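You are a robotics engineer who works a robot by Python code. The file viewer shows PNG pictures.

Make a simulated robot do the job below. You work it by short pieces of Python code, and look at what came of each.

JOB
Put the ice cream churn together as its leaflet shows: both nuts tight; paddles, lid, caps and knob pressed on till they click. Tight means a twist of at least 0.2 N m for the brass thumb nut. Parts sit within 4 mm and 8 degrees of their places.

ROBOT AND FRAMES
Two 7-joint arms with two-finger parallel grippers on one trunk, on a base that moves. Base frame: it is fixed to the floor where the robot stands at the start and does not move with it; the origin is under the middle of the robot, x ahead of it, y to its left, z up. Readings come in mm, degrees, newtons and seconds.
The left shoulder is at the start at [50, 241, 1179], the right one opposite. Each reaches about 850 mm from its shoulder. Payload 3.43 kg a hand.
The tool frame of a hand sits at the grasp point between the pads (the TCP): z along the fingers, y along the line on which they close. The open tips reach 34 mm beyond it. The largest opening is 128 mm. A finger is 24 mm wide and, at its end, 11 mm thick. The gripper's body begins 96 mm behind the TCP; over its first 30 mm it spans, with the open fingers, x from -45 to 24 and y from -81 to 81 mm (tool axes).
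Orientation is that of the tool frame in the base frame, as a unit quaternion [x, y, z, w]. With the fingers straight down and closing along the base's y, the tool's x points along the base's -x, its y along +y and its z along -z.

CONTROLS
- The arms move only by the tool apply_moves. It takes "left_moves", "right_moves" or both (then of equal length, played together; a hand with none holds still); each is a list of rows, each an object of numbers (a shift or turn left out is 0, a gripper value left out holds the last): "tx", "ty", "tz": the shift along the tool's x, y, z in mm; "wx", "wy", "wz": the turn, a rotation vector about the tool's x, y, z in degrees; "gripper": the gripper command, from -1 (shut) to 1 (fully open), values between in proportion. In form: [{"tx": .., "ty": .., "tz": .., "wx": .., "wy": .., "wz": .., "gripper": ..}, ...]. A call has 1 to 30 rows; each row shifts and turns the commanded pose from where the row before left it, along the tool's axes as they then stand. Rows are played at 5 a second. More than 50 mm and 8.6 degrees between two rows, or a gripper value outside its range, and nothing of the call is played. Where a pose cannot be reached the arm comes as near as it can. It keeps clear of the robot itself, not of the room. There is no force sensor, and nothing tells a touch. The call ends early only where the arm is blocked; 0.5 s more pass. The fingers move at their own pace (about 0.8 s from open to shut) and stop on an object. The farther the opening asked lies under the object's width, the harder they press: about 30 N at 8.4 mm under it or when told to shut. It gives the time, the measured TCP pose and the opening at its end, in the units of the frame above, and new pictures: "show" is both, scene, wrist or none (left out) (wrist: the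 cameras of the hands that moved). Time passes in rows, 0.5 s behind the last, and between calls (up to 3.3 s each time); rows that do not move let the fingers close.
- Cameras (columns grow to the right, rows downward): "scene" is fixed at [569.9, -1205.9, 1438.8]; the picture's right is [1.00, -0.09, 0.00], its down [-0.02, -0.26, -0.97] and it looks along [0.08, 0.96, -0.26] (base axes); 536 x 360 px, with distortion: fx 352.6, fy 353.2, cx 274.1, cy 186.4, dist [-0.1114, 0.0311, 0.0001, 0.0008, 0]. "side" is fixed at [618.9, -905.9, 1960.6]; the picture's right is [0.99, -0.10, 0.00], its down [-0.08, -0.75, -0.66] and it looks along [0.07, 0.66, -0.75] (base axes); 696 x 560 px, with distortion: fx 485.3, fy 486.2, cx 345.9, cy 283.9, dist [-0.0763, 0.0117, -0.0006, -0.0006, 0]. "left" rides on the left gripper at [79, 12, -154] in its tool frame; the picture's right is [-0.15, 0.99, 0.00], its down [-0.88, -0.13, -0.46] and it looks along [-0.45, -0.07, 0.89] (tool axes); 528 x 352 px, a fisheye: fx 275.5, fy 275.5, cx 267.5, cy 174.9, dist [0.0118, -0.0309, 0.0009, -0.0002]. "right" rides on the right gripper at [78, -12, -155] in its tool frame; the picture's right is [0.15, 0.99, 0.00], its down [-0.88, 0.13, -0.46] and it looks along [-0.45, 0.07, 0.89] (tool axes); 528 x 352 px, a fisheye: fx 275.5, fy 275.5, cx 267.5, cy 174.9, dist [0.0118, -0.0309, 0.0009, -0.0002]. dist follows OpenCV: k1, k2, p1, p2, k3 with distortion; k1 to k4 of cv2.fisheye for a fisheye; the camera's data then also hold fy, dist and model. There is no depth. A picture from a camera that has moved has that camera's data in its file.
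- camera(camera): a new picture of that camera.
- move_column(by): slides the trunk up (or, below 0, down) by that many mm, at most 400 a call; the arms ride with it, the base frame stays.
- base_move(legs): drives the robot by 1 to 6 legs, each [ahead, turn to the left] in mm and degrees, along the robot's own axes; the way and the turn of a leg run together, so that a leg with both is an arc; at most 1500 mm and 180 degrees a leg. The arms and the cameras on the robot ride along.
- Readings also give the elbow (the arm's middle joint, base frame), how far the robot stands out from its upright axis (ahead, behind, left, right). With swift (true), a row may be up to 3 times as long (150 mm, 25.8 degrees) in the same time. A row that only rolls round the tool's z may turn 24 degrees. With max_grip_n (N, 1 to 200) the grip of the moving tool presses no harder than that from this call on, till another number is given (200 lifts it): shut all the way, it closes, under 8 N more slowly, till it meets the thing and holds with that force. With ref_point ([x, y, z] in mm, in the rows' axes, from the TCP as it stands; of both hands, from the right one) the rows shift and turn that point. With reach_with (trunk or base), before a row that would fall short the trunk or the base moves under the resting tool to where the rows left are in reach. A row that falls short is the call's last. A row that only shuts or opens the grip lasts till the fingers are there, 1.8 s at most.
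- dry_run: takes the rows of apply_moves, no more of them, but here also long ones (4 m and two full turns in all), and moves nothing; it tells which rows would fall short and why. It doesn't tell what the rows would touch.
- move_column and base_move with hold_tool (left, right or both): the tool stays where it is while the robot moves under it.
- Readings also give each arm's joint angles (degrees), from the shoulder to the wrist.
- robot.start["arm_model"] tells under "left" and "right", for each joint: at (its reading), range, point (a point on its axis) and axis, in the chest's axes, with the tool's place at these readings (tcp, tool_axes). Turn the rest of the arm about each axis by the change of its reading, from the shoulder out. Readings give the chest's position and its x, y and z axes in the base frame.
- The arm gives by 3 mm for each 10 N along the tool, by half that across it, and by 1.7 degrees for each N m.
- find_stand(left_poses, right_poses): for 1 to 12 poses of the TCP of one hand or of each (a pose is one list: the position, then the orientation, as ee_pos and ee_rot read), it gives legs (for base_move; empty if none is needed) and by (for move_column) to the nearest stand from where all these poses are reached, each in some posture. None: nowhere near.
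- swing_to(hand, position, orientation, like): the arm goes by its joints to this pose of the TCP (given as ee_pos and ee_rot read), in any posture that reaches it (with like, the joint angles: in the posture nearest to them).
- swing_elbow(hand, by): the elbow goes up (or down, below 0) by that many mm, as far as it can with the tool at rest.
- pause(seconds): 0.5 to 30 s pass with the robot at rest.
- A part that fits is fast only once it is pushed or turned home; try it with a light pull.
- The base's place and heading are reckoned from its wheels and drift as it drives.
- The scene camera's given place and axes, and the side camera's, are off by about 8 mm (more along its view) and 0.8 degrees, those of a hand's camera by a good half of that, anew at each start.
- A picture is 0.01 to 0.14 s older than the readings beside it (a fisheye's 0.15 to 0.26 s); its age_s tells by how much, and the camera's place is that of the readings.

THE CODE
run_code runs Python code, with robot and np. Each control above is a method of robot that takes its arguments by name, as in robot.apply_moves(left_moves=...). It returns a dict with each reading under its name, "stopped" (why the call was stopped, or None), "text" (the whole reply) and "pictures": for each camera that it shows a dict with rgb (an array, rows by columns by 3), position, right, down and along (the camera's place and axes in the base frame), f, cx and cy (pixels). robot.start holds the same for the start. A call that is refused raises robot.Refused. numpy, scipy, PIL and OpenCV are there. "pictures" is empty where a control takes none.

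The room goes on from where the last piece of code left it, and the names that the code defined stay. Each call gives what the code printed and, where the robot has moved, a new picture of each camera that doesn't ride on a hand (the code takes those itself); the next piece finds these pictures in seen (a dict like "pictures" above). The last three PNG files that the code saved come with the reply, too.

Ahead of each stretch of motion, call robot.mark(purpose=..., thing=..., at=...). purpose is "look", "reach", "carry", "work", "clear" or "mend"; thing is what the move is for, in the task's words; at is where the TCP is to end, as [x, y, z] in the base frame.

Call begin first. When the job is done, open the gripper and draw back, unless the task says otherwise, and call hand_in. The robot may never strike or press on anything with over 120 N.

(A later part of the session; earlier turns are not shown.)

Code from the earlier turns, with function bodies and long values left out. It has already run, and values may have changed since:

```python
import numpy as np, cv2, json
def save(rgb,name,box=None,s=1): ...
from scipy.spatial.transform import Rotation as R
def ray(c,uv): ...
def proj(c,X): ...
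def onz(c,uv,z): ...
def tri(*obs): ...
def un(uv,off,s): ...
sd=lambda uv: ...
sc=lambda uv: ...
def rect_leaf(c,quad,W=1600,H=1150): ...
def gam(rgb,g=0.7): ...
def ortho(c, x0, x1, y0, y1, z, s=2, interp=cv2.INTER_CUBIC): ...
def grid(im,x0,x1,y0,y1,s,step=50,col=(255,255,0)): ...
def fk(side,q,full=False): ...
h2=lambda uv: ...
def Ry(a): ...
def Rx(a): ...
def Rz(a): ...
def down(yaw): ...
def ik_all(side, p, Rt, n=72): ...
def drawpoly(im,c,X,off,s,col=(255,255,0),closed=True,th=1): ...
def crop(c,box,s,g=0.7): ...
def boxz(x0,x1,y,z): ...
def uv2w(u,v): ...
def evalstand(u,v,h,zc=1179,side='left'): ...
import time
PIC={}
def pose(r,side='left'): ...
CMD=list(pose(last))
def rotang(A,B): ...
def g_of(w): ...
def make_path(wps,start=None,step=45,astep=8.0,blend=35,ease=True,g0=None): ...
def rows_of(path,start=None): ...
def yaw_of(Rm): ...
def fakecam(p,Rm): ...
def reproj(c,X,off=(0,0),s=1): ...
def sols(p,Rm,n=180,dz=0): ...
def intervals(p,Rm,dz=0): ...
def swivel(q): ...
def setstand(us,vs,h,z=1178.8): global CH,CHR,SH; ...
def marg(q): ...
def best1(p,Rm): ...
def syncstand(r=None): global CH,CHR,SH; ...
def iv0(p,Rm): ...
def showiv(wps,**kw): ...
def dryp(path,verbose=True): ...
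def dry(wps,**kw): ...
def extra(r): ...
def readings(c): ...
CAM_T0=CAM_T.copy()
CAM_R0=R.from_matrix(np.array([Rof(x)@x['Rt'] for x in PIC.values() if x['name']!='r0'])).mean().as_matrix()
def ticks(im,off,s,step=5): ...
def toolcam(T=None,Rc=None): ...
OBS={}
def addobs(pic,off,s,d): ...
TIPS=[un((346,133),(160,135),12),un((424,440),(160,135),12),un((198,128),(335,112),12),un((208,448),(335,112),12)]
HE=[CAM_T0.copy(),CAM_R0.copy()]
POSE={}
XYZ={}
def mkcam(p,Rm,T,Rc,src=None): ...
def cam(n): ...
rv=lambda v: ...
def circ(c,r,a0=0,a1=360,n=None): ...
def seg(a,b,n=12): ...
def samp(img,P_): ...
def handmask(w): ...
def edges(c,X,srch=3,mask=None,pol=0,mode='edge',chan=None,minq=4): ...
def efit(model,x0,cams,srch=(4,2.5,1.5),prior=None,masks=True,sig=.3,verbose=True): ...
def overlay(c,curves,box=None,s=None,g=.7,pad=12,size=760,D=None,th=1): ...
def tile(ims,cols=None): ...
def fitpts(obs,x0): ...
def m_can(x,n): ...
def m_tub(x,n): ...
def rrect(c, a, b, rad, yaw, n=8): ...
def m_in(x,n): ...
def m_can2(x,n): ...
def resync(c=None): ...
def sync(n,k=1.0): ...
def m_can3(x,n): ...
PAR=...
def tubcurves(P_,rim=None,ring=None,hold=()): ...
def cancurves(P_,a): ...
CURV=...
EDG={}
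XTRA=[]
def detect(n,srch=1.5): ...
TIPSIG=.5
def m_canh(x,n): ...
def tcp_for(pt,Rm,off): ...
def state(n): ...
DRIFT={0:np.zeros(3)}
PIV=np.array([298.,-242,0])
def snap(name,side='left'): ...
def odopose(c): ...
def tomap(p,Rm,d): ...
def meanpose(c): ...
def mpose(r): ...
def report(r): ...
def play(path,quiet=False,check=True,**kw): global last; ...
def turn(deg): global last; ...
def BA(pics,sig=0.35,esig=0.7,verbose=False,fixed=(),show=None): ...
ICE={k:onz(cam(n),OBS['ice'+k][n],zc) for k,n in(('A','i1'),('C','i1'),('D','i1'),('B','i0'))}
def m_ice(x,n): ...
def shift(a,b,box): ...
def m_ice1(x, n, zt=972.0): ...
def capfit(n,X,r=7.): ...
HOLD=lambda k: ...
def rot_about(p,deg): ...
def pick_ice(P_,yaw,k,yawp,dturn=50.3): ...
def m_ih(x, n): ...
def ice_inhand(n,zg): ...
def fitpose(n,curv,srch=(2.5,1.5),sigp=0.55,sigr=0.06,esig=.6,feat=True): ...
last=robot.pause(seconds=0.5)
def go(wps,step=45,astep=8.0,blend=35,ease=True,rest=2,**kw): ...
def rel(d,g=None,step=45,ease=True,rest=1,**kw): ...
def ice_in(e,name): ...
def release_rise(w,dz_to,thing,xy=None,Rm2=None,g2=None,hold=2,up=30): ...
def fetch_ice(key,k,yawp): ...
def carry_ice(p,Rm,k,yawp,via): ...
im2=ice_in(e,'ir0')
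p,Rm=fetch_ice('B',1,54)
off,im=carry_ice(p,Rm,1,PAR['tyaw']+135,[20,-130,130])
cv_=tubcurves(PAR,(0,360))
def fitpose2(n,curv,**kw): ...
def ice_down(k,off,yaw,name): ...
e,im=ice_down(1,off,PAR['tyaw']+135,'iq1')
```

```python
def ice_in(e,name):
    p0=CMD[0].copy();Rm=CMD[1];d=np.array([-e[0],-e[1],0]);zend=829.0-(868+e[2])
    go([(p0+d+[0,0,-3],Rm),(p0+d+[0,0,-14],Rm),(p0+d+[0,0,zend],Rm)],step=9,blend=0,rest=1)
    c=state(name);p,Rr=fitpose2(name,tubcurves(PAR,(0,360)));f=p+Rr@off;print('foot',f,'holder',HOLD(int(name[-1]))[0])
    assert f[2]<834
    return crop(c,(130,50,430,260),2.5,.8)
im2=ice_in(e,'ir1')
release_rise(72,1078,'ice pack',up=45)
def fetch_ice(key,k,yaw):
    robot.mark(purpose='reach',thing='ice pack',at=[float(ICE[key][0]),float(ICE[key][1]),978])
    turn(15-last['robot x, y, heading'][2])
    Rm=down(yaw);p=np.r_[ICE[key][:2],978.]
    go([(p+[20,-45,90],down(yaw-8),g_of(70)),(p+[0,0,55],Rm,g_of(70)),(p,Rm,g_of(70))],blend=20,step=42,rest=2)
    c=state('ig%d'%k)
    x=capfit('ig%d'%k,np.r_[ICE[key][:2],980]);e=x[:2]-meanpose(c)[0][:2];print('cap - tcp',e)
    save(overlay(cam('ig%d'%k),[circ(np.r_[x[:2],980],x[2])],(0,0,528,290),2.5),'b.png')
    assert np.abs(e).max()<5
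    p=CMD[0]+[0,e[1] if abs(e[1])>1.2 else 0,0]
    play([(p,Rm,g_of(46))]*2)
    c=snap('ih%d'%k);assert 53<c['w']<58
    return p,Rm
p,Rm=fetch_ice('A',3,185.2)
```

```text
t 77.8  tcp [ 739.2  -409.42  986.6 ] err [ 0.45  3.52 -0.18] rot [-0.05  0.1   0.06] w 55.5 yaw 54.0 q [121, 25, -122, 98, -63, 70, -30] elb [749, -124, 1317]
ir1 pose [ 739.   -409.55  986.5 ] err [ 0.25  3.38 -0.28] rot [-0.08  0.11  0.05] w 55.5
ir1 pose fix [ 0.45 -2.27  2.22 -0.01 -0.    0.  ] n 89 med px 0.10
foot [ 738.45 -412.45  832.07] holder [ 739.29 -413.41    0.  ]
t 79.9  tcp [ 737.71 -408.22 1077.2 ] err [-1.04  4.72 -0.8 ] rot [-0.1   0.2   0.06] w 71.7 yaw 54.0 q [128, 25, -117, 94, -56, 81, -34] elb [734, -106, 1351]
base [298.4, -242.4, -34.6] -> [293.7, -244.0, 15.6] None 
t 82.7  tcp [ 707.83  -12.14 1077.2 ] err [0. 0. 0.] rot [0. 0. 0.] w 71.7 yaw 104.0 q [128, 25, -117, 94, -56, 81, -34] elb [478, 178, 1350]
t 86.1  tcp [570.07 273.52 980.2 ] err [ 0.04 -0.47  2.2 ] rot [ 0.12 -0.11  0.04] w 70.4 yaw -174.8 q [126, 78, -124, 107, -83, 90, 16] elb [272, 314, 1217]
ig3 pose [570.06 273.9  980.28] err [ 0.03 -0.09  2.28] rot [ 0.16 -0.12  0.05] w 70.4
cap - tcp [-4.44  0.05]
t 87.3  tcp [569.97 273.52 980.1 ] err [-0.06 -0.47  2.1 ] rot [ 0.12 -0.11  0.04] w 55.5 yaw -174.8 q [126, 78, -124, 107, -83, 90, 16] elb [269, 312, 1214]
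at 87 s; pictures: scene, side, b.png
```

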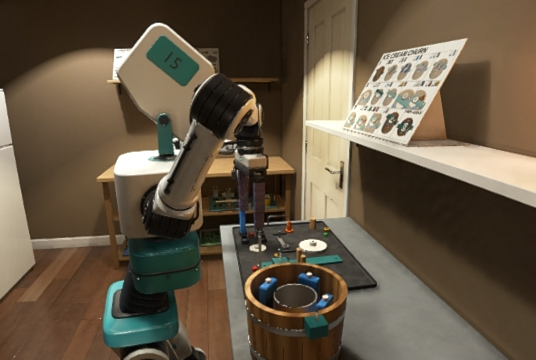

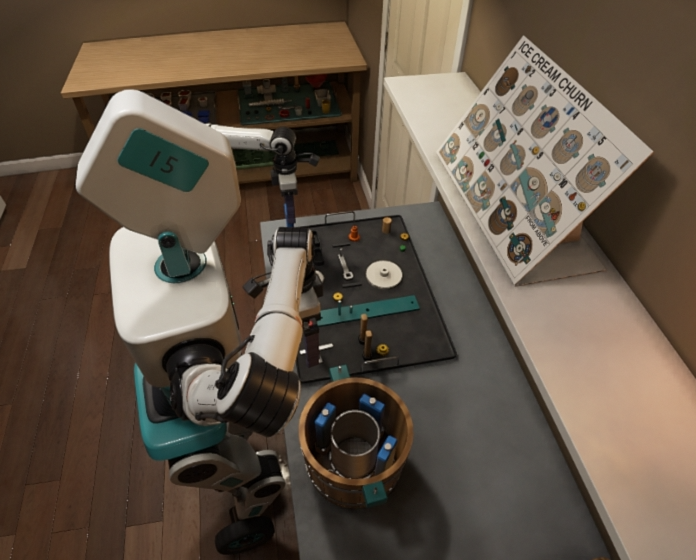

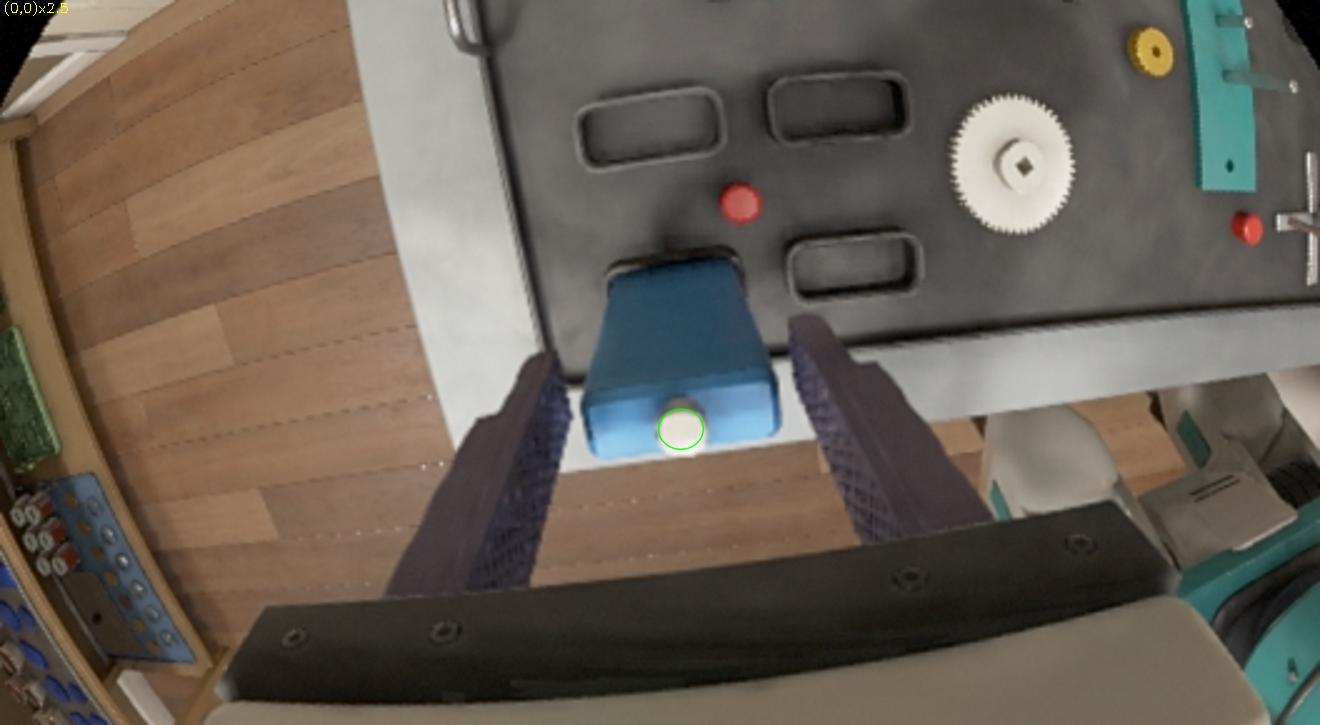

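```python
def ice_inhand(n,zg,x0=0):
    m_ih.z=(zg-980,zg-822);tc=toolcam(*HE);tc['rgb']=PIC[n]['rgb']
    x=efit(m_ih,[x0,0,x0+11,0,0,27.5],{'x':tc},srch=(4,2.5,1.5))
    return x,overlay(tc,[X for X,o in m_ih(x,0)],D=efit.D['x'],size=500,g=.9)
k=3;yawp=PAR['tyaw']+315
hp,a=HOLD(k);hp[2]=1195;dt=last['robot x, y, heading'][2]+35.5;cp=rot_about(hp,dt)
robot.mark(purpose='carry',thing='ice pack',at=[float(hp[0]),float(hp[1]),987])
go([(p+[0,0,42],Rm),(p+[40,-130,130],down(215)),((cp+p+[40,-130,130])/2,down(250)),(cp,down(yawp+dt))],blend=25,rest=0)
turn(-dt);c=state('ip3')
x,im=ice_inhand('ip3',meanpose(PIC['ih3'])[0][2],-5);off=np.array([x[2]-11,x[3],m_ih.z[1]]);print(off)
cv_=tubcurves(PAR,(0,360));fitpose('ip3',cv_,sigp=3,srch=(7,3,1.5))
save(tile([im,overlay(cam('ip3'),[X for X,o in cv_]+[X for X,o in tubcurves(PAR,hold=(3,))],(90,0,450,260),2.5)]),'a.png')
```

```text
t 91.3  tcp [ 747.47 -152.64 1196.4 ] err [-0.52  0.35  1.4 ] rot [-0.23 -0.11  0.17] w 55.5 yaw -74.8 q [135, -4, -114, 58, -39, 95, 144] elb [509, 28, 1392]
base [293.7, -244.0, 15.6] -> [302.1, -243.1, -35.8] None 
t 94.1  tcp [ 648.07 -537.68 1196.2 ] err [0. 0. 0.] rot [0. 0. 0.] w 55.5 yaw -126.4 q [135, -4, -114, 58, -39, 95, 144] elb [639, -239, 1392]
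ip3 pose [ 648.47 -537.99 1196.4 ] err [ 0.4 -0.3  0.2] rot [0.   0.02 0.07] w 55.5
fit [-5.56 -1.18  5.31 -0.33 -0.01 27.38] +- [0.09 0.11 0.1  0.13 0.48 0.1 ] n 62 med px 0.11
[ -5.69  -0.33 158.14]
ip3 pose fix [ 2.04 -1.06  0.76 -0.   -0.01 -0.  ] n 103 med px 0.10
at 94 s; pictures: scene, side, a.png
```

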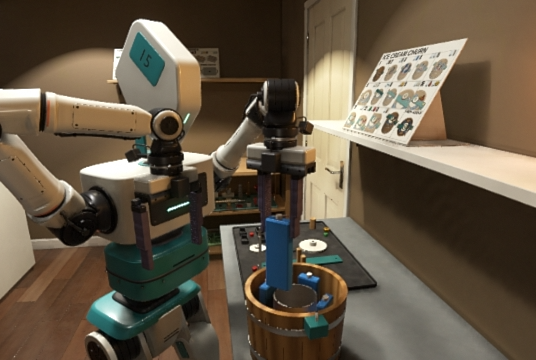

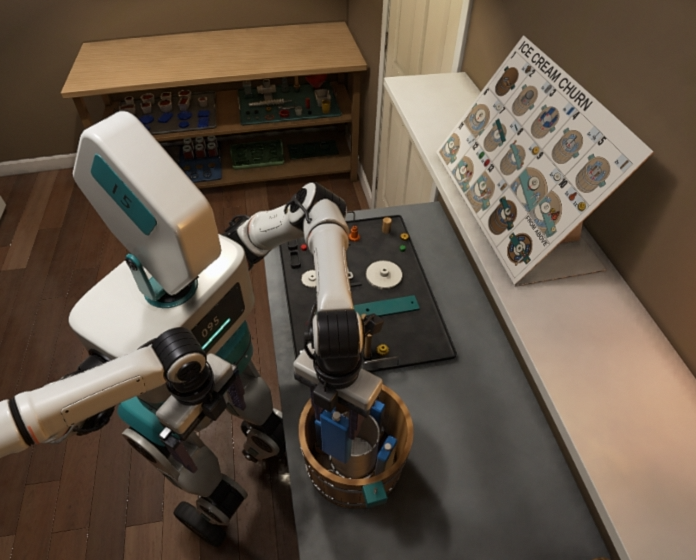

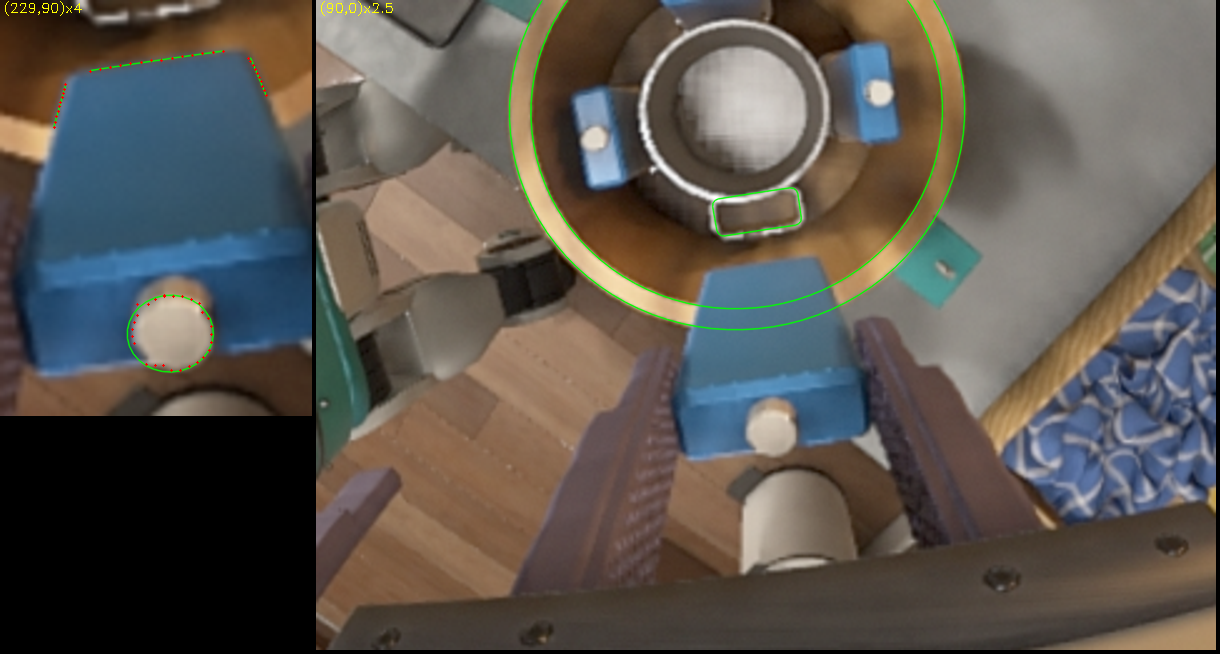

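```python
sync('ip3')
e,im=ice_down(3,off,PAR['tyaw']+315,'iq3')
assert np.abs(e[:2]).max()<5
im2=ice_in(e,'ir3');save(tile([im,im2]),'a.png')
```

```text
t 96.0  tcp [ 651.09 -530.09 1023.9 ] err [-2.37  1.81 -2.24] rot [-0.1  -0.05  0.16] w 55.5 yaw -125.9 q [125, 0, -121, 81, -48, 71, 153] elb [684, -242, 1345]
iq3 pose [ 650.76 -530.72 1024.22] err [-2.71  1.18 -1.92] rot [-0.13 -0.07  0.07] w 55.5
iq3 pose fix [ 2.16 -0.33 -0.07  0.   -0.01 -0.  ] n 91 med px 0.10
foot off holder [-0.33  0.49 -1.99] in holder axes [-0.21 -0.56 -1.99] yaw err -359.9324224720398
t 97.4  tcp [ 650.89 -531.69  988.8 ] err [-2.91  0.71 -0.33] rot [-0.21  0.41  0.16] w 55.5 yaw -125.9 q [122, -1, -124, 82, -50, 67, 154] elb [687, -253, 1333]
ir3 pose [ 651.14 -531.82  989.04] err [-2.66  0.58 -0.09] rot [-0.18  0.35  0.12] w 55.5
ir3 pose fix [ 2.89  0.09  1.26  0.   -0.01 -0.  ] n 80 med px 0.15
foot [ 649.48 -536.64  832.19] holder [ 649.85 -536.31    0.  ]
at 97 s; pictures: scene, side, a.png
```

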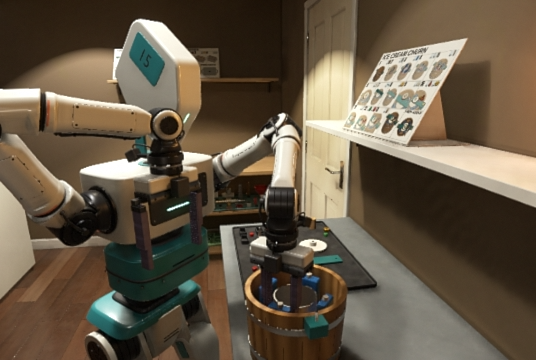

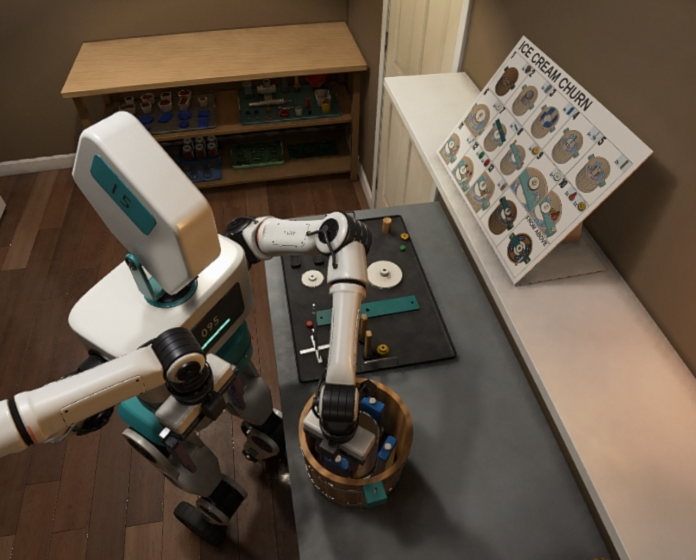

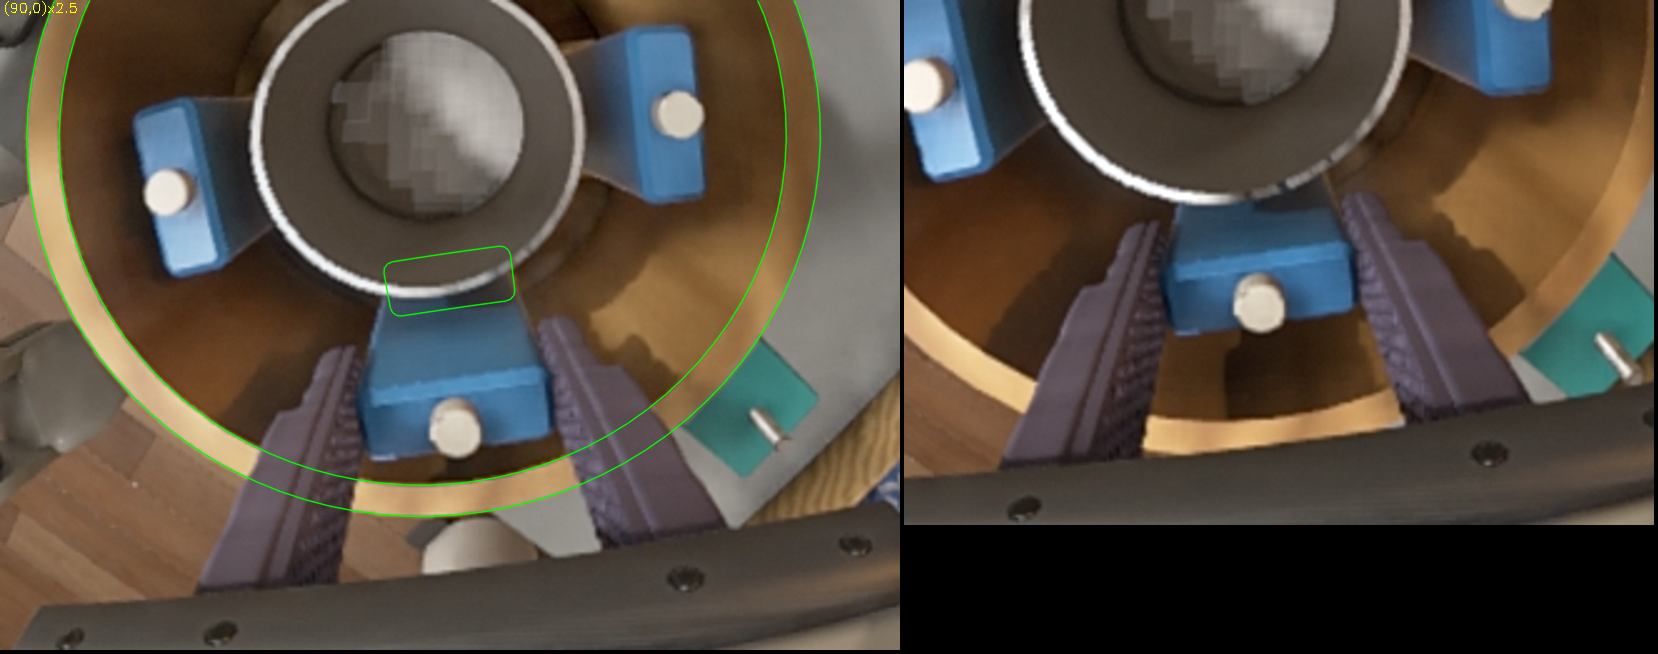

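```python
D0=XYZ['dash'].copy()
ims=[]
for n in('s0','i0','i1c','ip1'):
    c=cam(n);p=proj(c,np.array([D0+[0,0,5]]+[[D0[0]+a,D0[1]+b,825] for a,b in((50,0),(-50,0),(0,50),(0,-50))]))
    box=(max(0,int(p[:,0].min()-5)),max(0,int(p[:,1].min()-5)),int(p[:,0].max()+5),int(p[:,1].max()+5))
    ims.append(overlay(c,[],box,size=780,g=.6))
save(tile(ims,2),'a.png')
```

```text
at 97 s; pictures: a.png
```

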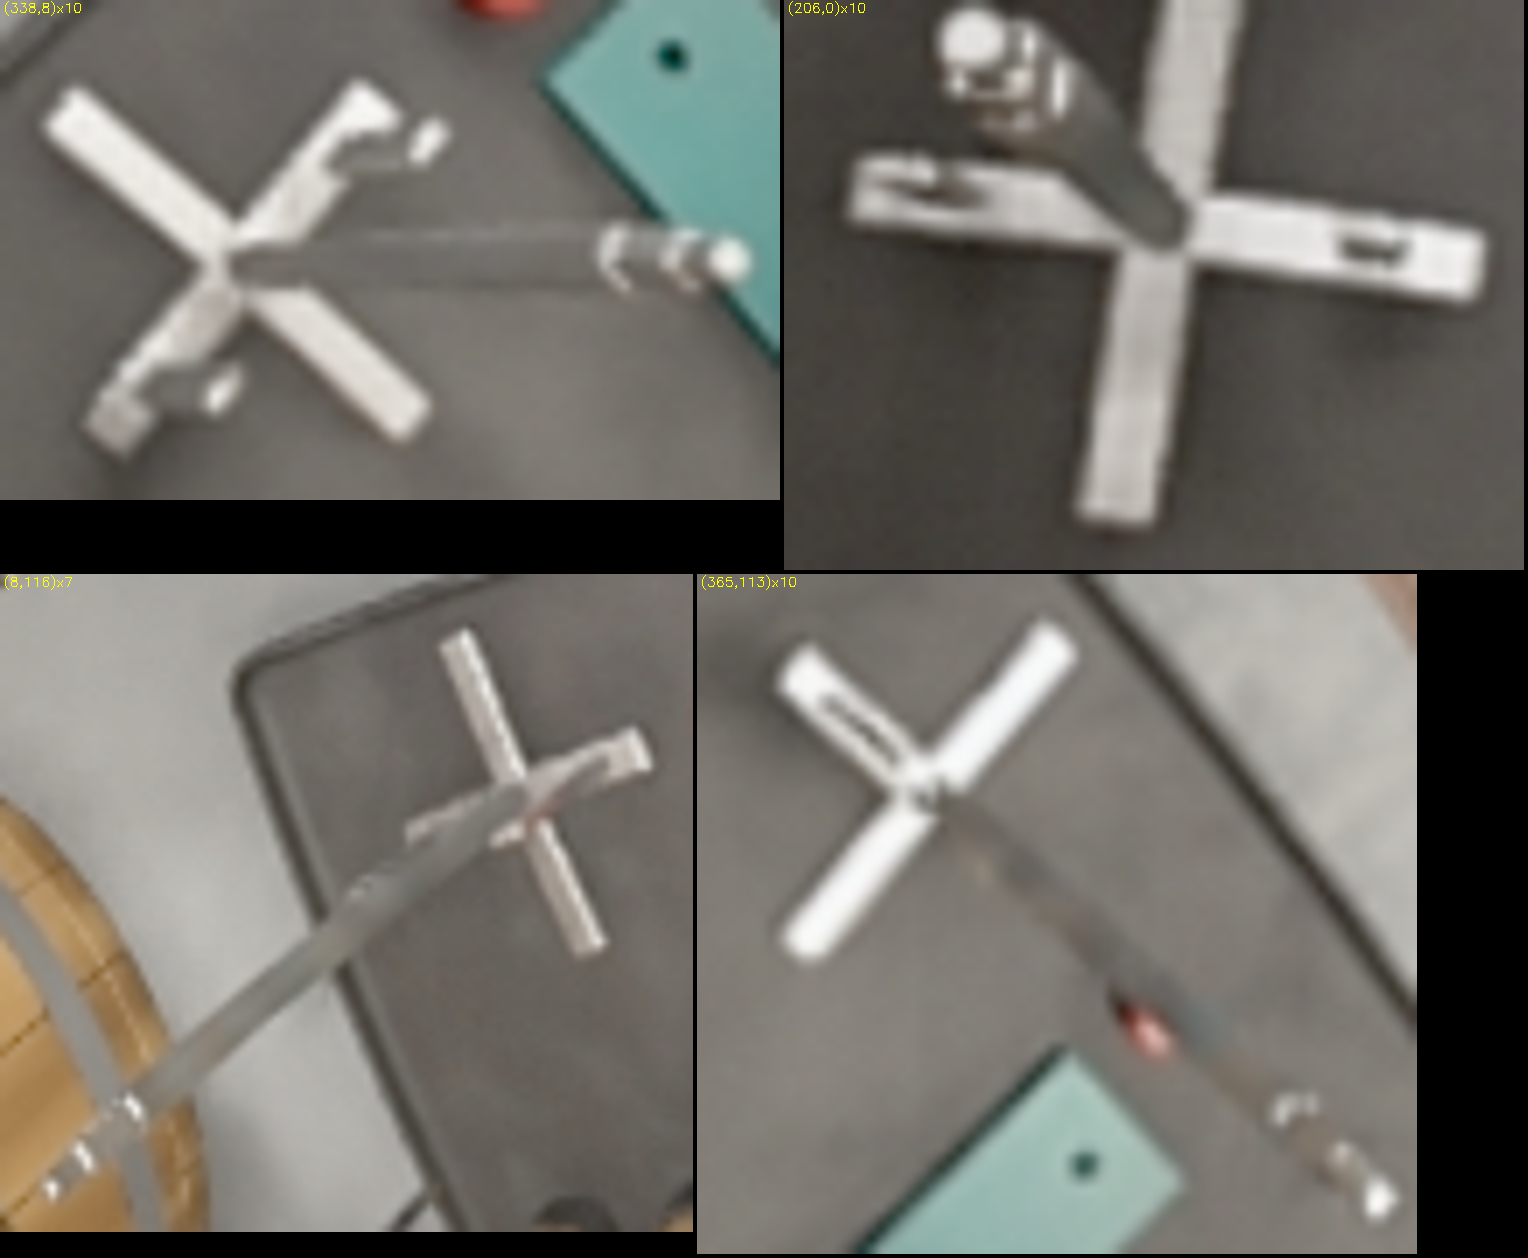

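```python
import inspect
def lugcurves(P_,ks,sides=(1,1,1)):
    o=[];c=np.array([P_['tx'],P_['ty'],P_['lz']])
    for k in ks:
        Q=Rz(P_['tyaw']+180*k);w,e=P_['lw'],P_['le'];ch=dict(chan=(-1,.6,.4))
        if sides[0]: o.append((seg(c+Q@[125,w,0],c+Q@[e-3,w,0],8),ch))
        if sides[1]: o.append((seg(c+Q@[e,w-3,0],c+Q@[e,-w+3,0],8),ch))
        if sides[2]: o.append((seg(c+Q@[e-3,-w,0],c+Q@[125,-w,0],8),ch))
    return o
PAR.update(lz=995.,lw=22.,le=160.,kx=695.2,ky=-475.3,kz=970.5)
def kcurves(P_,a=(0,360)):
    c=(P_['kx'],P_['ky'],P_['kz']);n=int((a[1]-a[0])/8)
    return [(circ(c,P_['cri'],*a,n=n),dict(pol=-1)),(circ(c,P_['cro'],*a,n=n),dict(pol=1))]
ims=[]
for n,k in(('iq2b',1),('iq0',0),('iq1',1),('iq3',0),('c6',1),('ip3',0)):
    c=cam(n);ims.append(overlay(c,[X for X,o in lugcurves(PAR,(k,))]+[np.array([PAR['tx'],PAR['ty'],z])+Rz(PAR['tyaw']+180*k)@[139,0,0] for z in(995,1016)],size=500,g=.8))
save(tile(ims,3),'a.png')
```

```text
at 97 s; pictures: a.png
```

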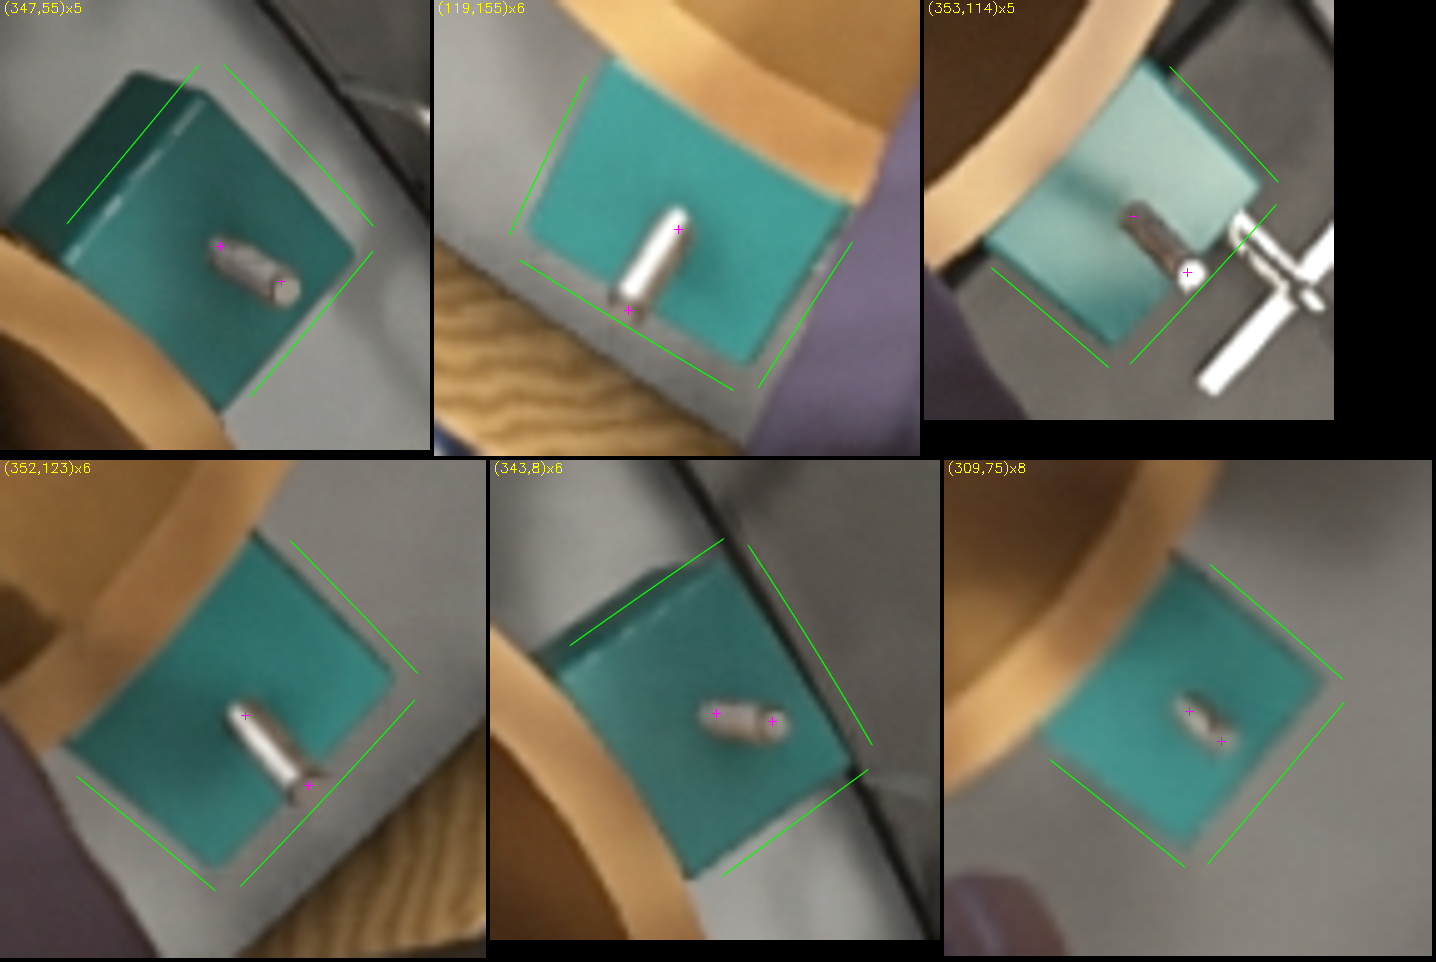

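```python
BASRC=r'''
def BA(pics,sig=0.35,esig=0.7,verbose=False,fixed=(),show=None):
    fs=[f for f in OBS if sum(p in pics for p in OBS[f])>=2]
    X0=np.array([tri(*[(cam(p),uv) for p,uv in OBS[f].items() if p in pics])[0] for f in fs]).reshape(-1,3)
    od={p:odopose(PIC[p]) for p in pics};n=len(pics);keys=[k for k in PAR if k not in fixed];P0=dict(PAR);m=7+6*n+3*len(fs);m2=m+len(keys)
    sts=sorted({PIC[p]['stand'] for p in pics}-{0});Wt={}
    for p in pics:
        C=np.diag([.5]*3+[.05]*3)**2
        if p in STALE:
            v=STALE[p]
            if isinstance(v,str): r_=od[p][0]-PIV;v=np.r_[np.radians(.4)*np.array([-r_[1],r_[0],0]),0,0,.4]
            else: v=np.r_[3.5*np.array(v)/np.linalg.norm(v),0,0,0];C=C+np.diag([.5]*3+[.1,.1,.3])**2
            C=C+np.outer(v,v)
        Wt[p]=np.linalg.cholesky(np.linalg.inv(C)).T
    idx={p:[i for i,f in enumerate(fs) if p in OBS[f]] for p in pics};uvs={p:np.array([OBS[fs[i]][p] for i in idx[p]]) for p in pics}
    def glob(x):
        P_=dict(P0);P_.update({k:P0[k]+x[m+i] for i,k in enumerate(keys)})
        D_={0:np.zeros(3)};D_.update({k:x[m2+3*i:m2+3*i+3] for i,k in enumerate(sts)})
        return CAM_T0+x[:3],CAM_R0@rv(x[3:6]).T,x[6],X0+x[7+6*n:m].reshape(-1,3),P_,D_
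    def ps_(x,i,D_):
        p=pics[i];return tomap(od[p][0]+x[7+6*i:10+6*i],rv(x[10+6*i:13+6*i])@od[p][1],D_[PIC[p]['stand']])
    def r0(x):
        T,Rc,dw,X,P_,D_=glob(x);w=11.4+dw;tc=toolcam(T,Rc);Dv=np.vstack([np.zeros(3),x[m2:].reshape(-1,3)])
        r=[x[:3]/6,x[3:6]/0.5,[dw/1],((proj(tc,[(w,-64,34),(-w,-64,34),(w,64,34),(-w,64,34)])-TIPS)/TIPSIG).ravel(),x[m:m2]/20,(np.diff(Dv,axis=0)/[3,3,.5]).ravel()]
        for f in XTRA: r.append(f(tc,w,P_))
        return np.concatenate(r)
    def ri(x,i):
        T,Rc,dw,X,P_,D_=glob(x);p=pics[i];c=mkcam(*ps_(x,i,D_),T,Rc)
        r=[Wt[p]@x[7+6*i:13+6*i]]
        if len(idx[p]): r.append(((proj(c,X[idx[p]])-uvs[p])/sig).ravel())
        if p in EDG:
            for (Xc,o),(e,nr,ok) in zip(CURV[p](P_),EDG[p]): r.append(((proj(c,Xc)-e)*nr).sum(1)[ok]/esig)
        return np.concatenate(r)
    def res(x): return np.concatenate([r0(x)]+[ri(x,i) for i in range(n)])
    def jac(x):
        out=[]
        def blk(f,cols):
            f0=f(x);J=np.zeros((len(f0),len(x)))
            for j in cols:
                y=x.copy();y[j]+=1e-4;J[:,j]=(f(y)-f0)/1e-4
            return J
        out.append(blk(r0,list(range(7))+list(range(m,len(x)))))
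        for i,p in enumerate(pics):
            cols=list(range(6))+list(range(7+6*i,13+6*i))+[7+6*n+3*k+j for k in idx[p] for j in range(3)]+(list(range(m,m2)) if p in EDG else [])
            if PIC[p]['stand']: k=sts.index(PIC[p]['stand']);cols+=list(range(m2+3*k,m2+3*k+3))
            out.append(blk(lambda y:ri(y,i),cols))
        return np.vstack(out)
    x=np.zeros(m2+3*len(sts));x[:3]=HE[0]-CAM_T0;x[3:6]=np.degrees(R.from_matrix(HE[1].T@CAM_R0).as_rotvec())
    for i,k in enumerate(sts): x[m2+3*i:m2+3*i+3]=DRIFT[k]
    for it in range(5):
        f=res(x);J=jac(x) if it<3 else J;w_=1/np.sqrt(1+(f/1.5)**2) if it else np.ones(len(f))
        H=J.T@(J*w_[:,None]);x=x-np.linalg.solve(H,J.T@(f*w_))
    f=res(x)
    T,Rc,dw,X,P_,D_=glob(x);HE[0],HE[1]=T,Rc;POSE.update({p:ps_(x,i,D_) for i,p in enumerate(pics)});XYZ.update(dict(zip(fs,X)));PAR.update(P_);DRIFT.update({k:v.copy() for k,v in D_.items()})
    sd_=np.sqrt(np.diag(np.linalg.inv(H)))
    if verbose is not None:
        print('T',T,'+-',sd_[:3],'rot',x[3:6],'+-',sd_[3:6],'w %.1f cost %.0f dof %d'%(11.4+dw,(f*f*w_).sum(),len(f)-len(x)),'drift',{k:DRIFT[k].round(2).tolist() for k in sts[-4:]})
    if verbose:
        print(' '.join('%s=%.2f(%.1f)'%(k,PAR[k],sd_[m+i]) for i,k in enumerate(keys)))
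        print(' '.join('%s%s'%(p,x[7+6*i:10+6*i].round(1).tolist()) for i,p in enumerate(pics)))
    for i,f in enumerate(fs):
        if (verbose or 0)>1 or (show and f in show): print('%-9s'%f,X[i],'+-',sd_[7+6*n+3*i:10+6*n+3*i].round(1),{p:np.round(proj(cam(p),X[i])-uv,1).tolist() for p,uv in OBS[f].items() if p in pics and np.abs(proj(cam(p),X[i])-uv).max()>.7} or '')
'''
exec(BASRC)
STALE={'s0':(1,-.7,0),'t2':(0,1,-1),'t3':(.55,.4,-.75),'c0':(1,0,-.3),'c2':(.6,.8,0),'c3':(0,0,1),'c6':(0,0,1),'i0':'turn','ip2':'turn','ip0':'turn','ip1':'turn','ip3':'turn'}
PAR.update(lw=20.,le=157.)
addobs('iq2b',(347,55),5,dict(studN=(286,290)));addobs('iq1',(353,114),5,dict(studN=(266,274)));addobs('c6',(343,8),6,dict(studN=(286,264)))
addobs('iq3',(352,123),6,dict(studF=(311,327)));addobs('iq0',(119,155),6,dict(studF=(193,307)))
addobs('ig3',(0,0),2.5,dict(gear=(1024,166),nut1=(1156,51),red2=(1250,229),bA=(1230,166),pinT=(1294,87),pinS=(1249,22),red1=(741,203),bNR=(1256,192),bNL=(1201,190)))
OBS['gear']['i1c']=OBS['gear']['i1']
for f in list(OBS):
    if 'i1' in OBS[f]: OBS[f]['i1c']=OBS[f].pop('i1')
addobs('i1c',(235,75),6,dict(red1=(434,257)))
addobs('ip1',(365,113),10,dict(dash=(1381-697,1198-574),bA=(1084-697,1165-574)))
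addobs('i0',(206,0),10,dict(dash=(972-784,40)));addobs('s0',(338,8),10,dict(dash=(729,260)))
F=(0,360)
CURV.update({'c4':lambda P_:tubcurves(P_,(40,270),(110,205),(2,)),'c6':lambda P_:tubcurves(P_,F,(110,205),(2,))+kcurves(P_)+lugcurves(P_,(1,),(0,1,1)),
 'iq2b':lambda P_:tubcurves(P_,F)+lugcurves(P_,(1,),(0,1,1)),'ir2':lambda P_:tubcurves(P_,F),
 'ip0':lambda P_:tubcurves(P_,F,None,(1,3))+kcurves(P_,(20,260)),'iq0':lambda P_:tubcurves(P_,F)+kcurves(P_)+lugcurves(P_,(0,)),'ir0':lambda P_:tubcurves(P_,F)+kcurves(P_),
 'ip1':lambda P_:tubcurves(P_,F,None,(1,))+kcurves(P_),'iq1':lambda P_:tubcurves(P_,F)+kcurves(P_)+lugcurves(P_,(1,)),'ir1':lambda P_:tubcurves(P_,F)+kcurves(P_),
 'ip3':lambda P_:tubcurves(P_,F,None,(3,))+kcurves(P_)+lugcurves(P_,(0,)),'iq3':lambda P_:tubcurves(P_,F)+kcurves(P_)+lugcurves(P_,(0,)),'ir3':lambda P_:tubcurves(P_,F)+kcurves(P_)})
PICS=['s0','t2','t3','c0','c2','c3','c4','c6','i0','i1c','ip2','iq2b','ir2','ip0','iq0','ir0','ip1','iq1','ir1','ig3','ip3','iq3','ir3']
t0=time.time()
for sr in(2.5,1.5):
    for n in PICS:
        if n in CURV: detect(n,sr)
    BA(PICS,verbose=2 if sr<2 else None)
print(time.time()-t0,{k:v.round(2).tolist() for k,v in DRIFT.items()})
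```

```text
T [  76.81    7.46 -164.18] +- [0.34 0.28 0.64] rot [-0.49 -0.05  0.12] +- [0.04 0.04 0.08] w 11.3 cost 545 dof 3473 drift {4: [0.2, -0.65, -0.08], 6: [0.44, -1.74, -0.28], 7: [2.83, -0.81, -0.17], 8: [0.9, -2.03, 0.05]}
tx=694.16(0.4) ty=-475.08(0.4) tz=995.23(0.7) ro=120.29(0.2) ri=108.06(0.1) tyaw=-81.03(0.1) ringz=840.51(1.0) ringr=56.30(0.2) hz=858.31(0.9) hr=76.30(0.1) ha=31.21(0.1) hb=14.02(0.1) cx=924.23(0.8) cy=-133.83(0.5) cz=963.25(1.0) cri=48.98(0.1) cro=51.98(0.1) lz=994.24(0.9) lw=19.85(0.1) le=155.12(0.3) kx=693.37(0.4) ky=-474.50(0.4) kz=969.74(0.8)
s0[-1.1, 1.1, 0.9] t2[-0.5, 0.1, -0.4] t3[-1.2, -0.1, -0.1] c0[-1.1, -0.3, 0.7] c2[-0.4, -1.0, -0.0] c3[0.2, -0.6, -0.9] c4[0.2, 0.3, 0.5] c6[0.2, 0.5, -1.4] i0[-0.4, 0.4, -0.2] i1c[0.2, 0.1, 0.2] ip2[-1.2, -1.8, -0.6] iq2b[-0.2, 0.1, -0.9] ir2[0.4, -0.1, -0.7] ip0[-0.6, -0.4, 0.3] iq0[-0.2, 0.4, 0.4] ir0[0.5, -0.5, 0.1] ip1[-0.7, -2.5, -0.0] iq1[0.2, 0.2, -0.3] ir1[-0.4, 0.1, 1.5] ig3[0.1, 0.1, -0.5] ip3[-0.9, -1.2, 0.3] iq3[-0.3, -0.1, -0.6] ir3[0.2, 0.2, 0.5]
bA        [646.23 -51.69 829.  ] +- [0.7 0.6 1.1] 
bC        [782.88 -36.29 830.81] +- [0.8 0.8 1.8] 
pinT      [699.69 -45.36 890.01] +- [0.7 0.6 1. ] 
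pinS      [733.27 -41.71 857.51] +- [0.7 0.6 1.1] 
nut1      [700.54  18.74 836.49] +- [0.7 0.7 1.2] 
lid       [852.53  97.75 852.3 ] +- [1.3 1.7 2.4] 
green     [927.59 203.05 838.73] +- [3.2 4.8 5. ] 
nut2      [945.59 256.43 840.77] +- [ 6.7 12.1 11.1] 
knob      [887.94 293.38 879.18] +- [ 4.  10.1  7.7] 
padA      [ 756.56 -136.83  929.94] +- [0.6 0.5 1. ] 
padB      [ 761.63 -191.52  930.27] +- [0.6 0.5 1. ] 
idler     [ 807.42 -177.77  835.18] +- [0.7 0.5 1.6] 
crankpin  [726.55 192.23 861.04] +- [1.  5.3 5.4] 
bNR       [634.01 -78.11 829.23] +- [0.7 0.6 1.2] {'t2': [-0.2, -0.9]}
bNL       [628.53 -26.9  827.73] +- [0.7 0.6 1.2] {'i1c': [-0.8, 0.2]}
bFR       [936.96 -45.29 831.84] +- [1.2 0.8 1.8] 
gear      [628.74 104.13 838.49] +- [0.9 0.8 1.2] 
bB        [919.61 -20.99 830.64] +- [1.2 0.9 1.8] 
red2      [610.56 -72.86 832.65] +- [0.7 0.7 1.2] 
dash      [ 625.18 -155.45 1018.43] +- [0.6 0.5 1. ] 
bFL       [932.25   6.69 830.27] +- [1.3 1.1 2. ] 
iceC      [577.79 188.87 980.31] +- [1.  1.  1.2] 
iceD      [652.69 194.95 980.8 ] +- [1.  1.  1.1] 
studN     [ 672.98 -338.13 1017.11] +- [0.5 0.5 0.9] 
studF     [ 718.48 -633.45  990.25] +- [ 1.3 10.5 12.7] 
red1      [608.46 241.19 834.82] +- [1.2 1.  2.4] 
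33.746654987335205 {0: [0.0, 0.0, 0.0], 1: [-0.31, -0.24, 0.05], 2: [0.17, 0.5, 0.01], 3: [-0.47, -0.18, -0.15], 4: [0.2, -0.65, -0.08], 5: [-0.47, -0.18, -0.15], 6: [0.44, -1.74, -0.28], 7: [2.83, -0.81, -0.17], 8: [0.9, -2.03, 0.05]}
at 97 s; pictures: none, as the robot has not moved
```

```python
del OBS['studF']
s0u=lambda uv:un(uv,(338,8),10);i0u=lambda uv:un((uv[0]-784,uv[1]),(206,0),10);p1u=lambda uv:un((uv[0]-697,uv[1]-574),(365,113),10);i1u=lambda uv:un((uv[0],uv[1]-574),(8,116),7)
cs={n:cam(n) for n in PICS}
E={}
E['+y']=tri((cs['s0'],s0u((378,101))),(cs['i0'],i0u((1480,266))),(cs['i1c'],i1u((643,749))))
E['-y']=tri((cs['s0'],s0u((104,436))),(cs['i0'],i0u((853,189))),(cs['ip1'],p1u((793,664))))
E['+x']=tri((cs['s0'],s0u((418,423))),(cs['i0'],i0u((1116,520))),(cs['ip1'],p1u((797,950))),(cs['i1c'],i1u((592,950))))
E['-x']=tri((cs['s0'],s0u((60,106))),(cs['ip1'],p1u((1060,637))),(cs['i1c'],i1u((455,634))))
D0=XYZ['dash']
for k,(X,r_) in E.items(): d=X-D0;print(k,X,np.hypot(*d[:2]).round(1),np.degrees(np.arctan2(d[1],d[0])).round(1),r_)
def onaxis(c,uv,xy):
    d=ray(c,uv);p=c['position'];t=((np.array(xy[:2])-p[:2])@d[:2])/(d[:2]@d[:2]);return p+t*d
print('post +y top',tri((cs['s0'],s0u((428,142))),(cs['i0'],i0u((1376,238)))),'post -y top',tri((cs['s0'],s0u((222,392))),(cs['i0'],i0u((893,165)))))
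print('post bases',onz(cs['i0'],i0u((1372,252)),829),onz(cs['i0'],i0u((960,195)),829),onz(cs['s0'],s0u((345,152)),829))
print('neck',onaxis(cs['s0'],s0u((626,260)),D0),onaxis(cs['s0'],s0u((686,260)),D0),onaxis(cs['ip1'],p1u((1300,1118)),D0),onaxis(cs['ip1'],p1u((1350,1166)),D0))
c=cs['t3'];Z=XYZ['padA'][2]
for n,key in(('t3','padA'),('t3','padB')):
    x=efit(lambda x,n_:[(rrect((x[0],x[1],Z),x[2],x[3],x[5],x[4],n=4),dict(chan=(1,0,0)))],[*XYZ[key][:2],11,8,95,6],{n:cs[n]},srch=(2.5,1.5))
    print(key,x)
save(tile([overlay(cs['t3'],[rrect((x[0],x[1],Z),x[2],x[3],x[5],x[4])],(185,30,290,115),8,g=.7),overlay(cs['i0'],[],(160,85,245,140),8,g=.6)]),'a.png')
```

```text
+y [ 617.02 -110.4   825.96] 45.8 100.3 [array([ 0.2, -0.2]), array([-0.5,  0.2]), array([-0. , -0.3])]
-y [ 633.45 -200.86  824.88] 46.2 -79.7 [array([-0.4,  0.3]), array([ 0.2, -0. ]), array([0.1, 0.3])]
+x [ 670.91 -147.28  825.6 ] 46.5 10.1 [array([-0.3, -0. ]), array([-0.2,  0.2]), array([0.2, 0.1]), array([0.1, 0.1])]
-x [ 580.01 -164.    825.06] 46.0 -169.3 [array([-0. ,  0.2]), array([ 0.4, -0.2]), array([0.3, 0.3])]
post +y top (array([ 620.57, -124.11,  868.42]), [array([0., 0.]), array([ 0., -0.])]) post -y top (array([ 630.67, -187.29,  872.17]), [array([-0. , -0.1]), array([-0.1,  0.1])])
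post bases [ 620.02 -125.13  829.  ] [ 630.26 -184.79  829.  ] [ 620.18 -124.77  829.  ]
neck [ 625.44 -155.64  988.01] [ 625.34 -155.57 1006.03] [ 624.75 -155.55  989.87] [ 624.82 -155.53 1007.75]
fit [ 756.56 -136.87   10.34    7.53   94.03    6.47] +- [0.08 0.07 0.09 0.09 1.9  0.39] n 33 med px 0.08
padA [ 756.56 -136.87   10.34    7.53   94.03    6.47]
fit [ 761.47 -191.4    10.15    7.35   92.69    5.9 ] +- [0.08 0.07 0.09 0.1  1.81 0.42] n 32 med px 0.09
padB [ 761.47 -191.4    10.15    7.35   92.69    5.9 ]
at 97 s; pictures: a.png
```

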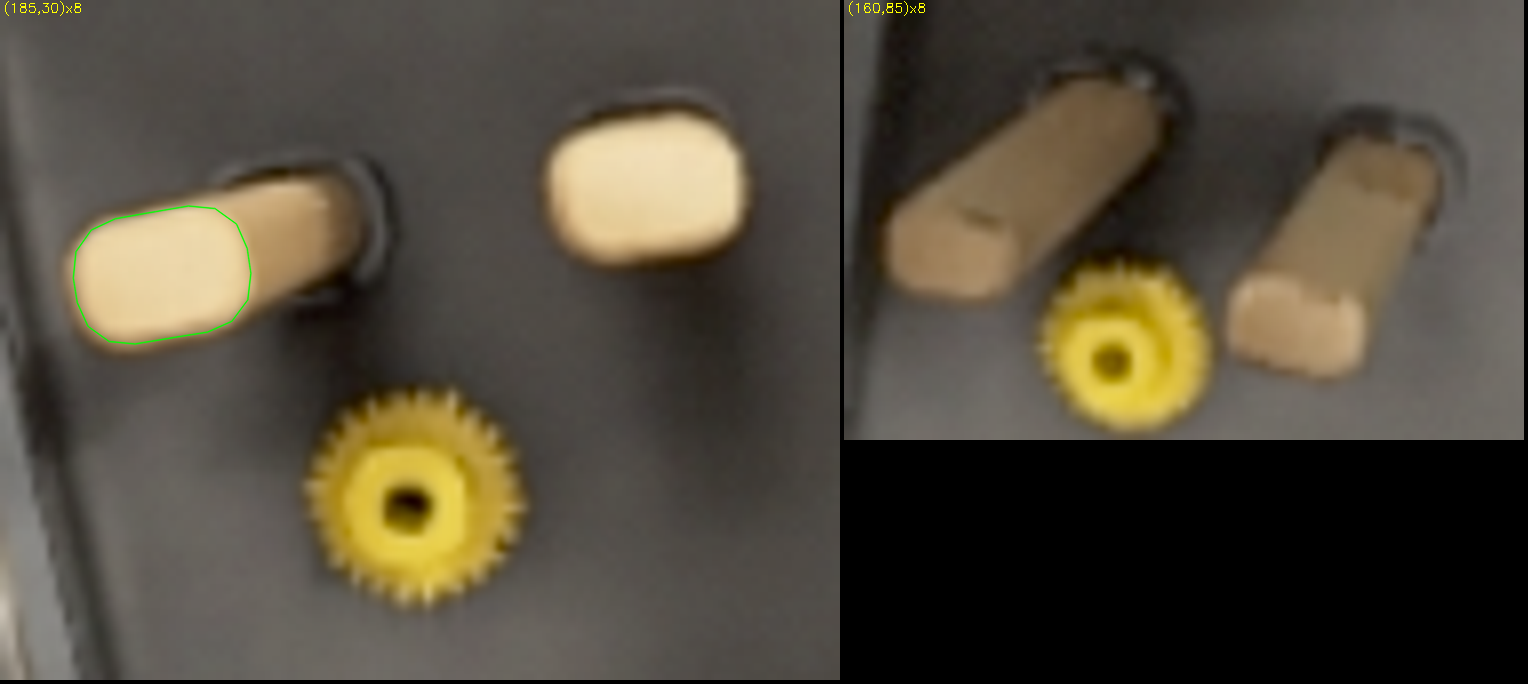

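```python
POSE['ir3']=POSE['ir3'];sync('ir3')
CMD[0][2]-=1.5
release_rise(70,1085,'ice pack',xy=(665,-480),up=50,Rm2=down(195),g2=g_of(55))
robot.mark(purpose='reach',thing='dasher',at=[625,-155,994])
turn(-9.5-last['robot x, y, heading'][2])
p=np.array([625.3,-155.5,994.])
W=[((690,-225,1082),down(160),g_of(44)),(p+[0,0,75],down(104),g_of(40))]
dry(W+[(p,down(100))])
go(W)
c=state('d0')
x=efit(lambda x,n:[(circ((x[0],x[1],XYZ['dash'][2]),x[2],n=20),dict(pol=1))],[*XYZ['dash'][:2],2.8],{'d0':cam('d0')},srch=(5,2))
save(overlay(cam('d0'),[circ((x[0],x[1],XYZ['dash'][2]),x[2])]+[XYZ[k] for k in('padA','padB','red2','bA','bC','pinT','studN','idler')],(60,0,480,260),3.5),'a.png')
```

```text
t 100.8  tcp [ 666.68 -480.83 1085.3 ] err [ 1.68 -0.83  0.3 ] rot [ 0.16 -0.33 -0.25] w 55.4 yaw -165.2 q [128, 12, -112, 88, -52, 80, 116] elb [707, -184, 1361]
base [302.1, -243.1, -35.9] -> [299.0, -236.6, -9.6] None 
t 102.7  tcp [ 733.63 -292.48 1085.8 ] err [0. 0. 0.] rot [0. 0. 0.] w 55.4 yaw -138.6 q [128, 12, -112, 88, -52, 80, 116] elb [640, -8, 1360]
18 rows: every row is in reach
t 106.5  tcp [ 624.83 -155.37 1068.3 ] err [-0.47  0.13 -0.7 ] rot [-0.27  0.21 -0.06] w 40.2 yaw 103.9 q [120, 43, -95, 128, -63, 89, 17] elb [625, 147, 1301]
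d0 pose [ 625.25 -155.27 1068.37] err [-0.05  0.23 -0.63] rot [-0.28  0.24 -0.12] w 40.2
fit [ 623.44 -154.41    2.32] +- [0.09 0.09 0.06] n 20 med px 0.11
at 107 s; pictures: scene, side, a.png
```

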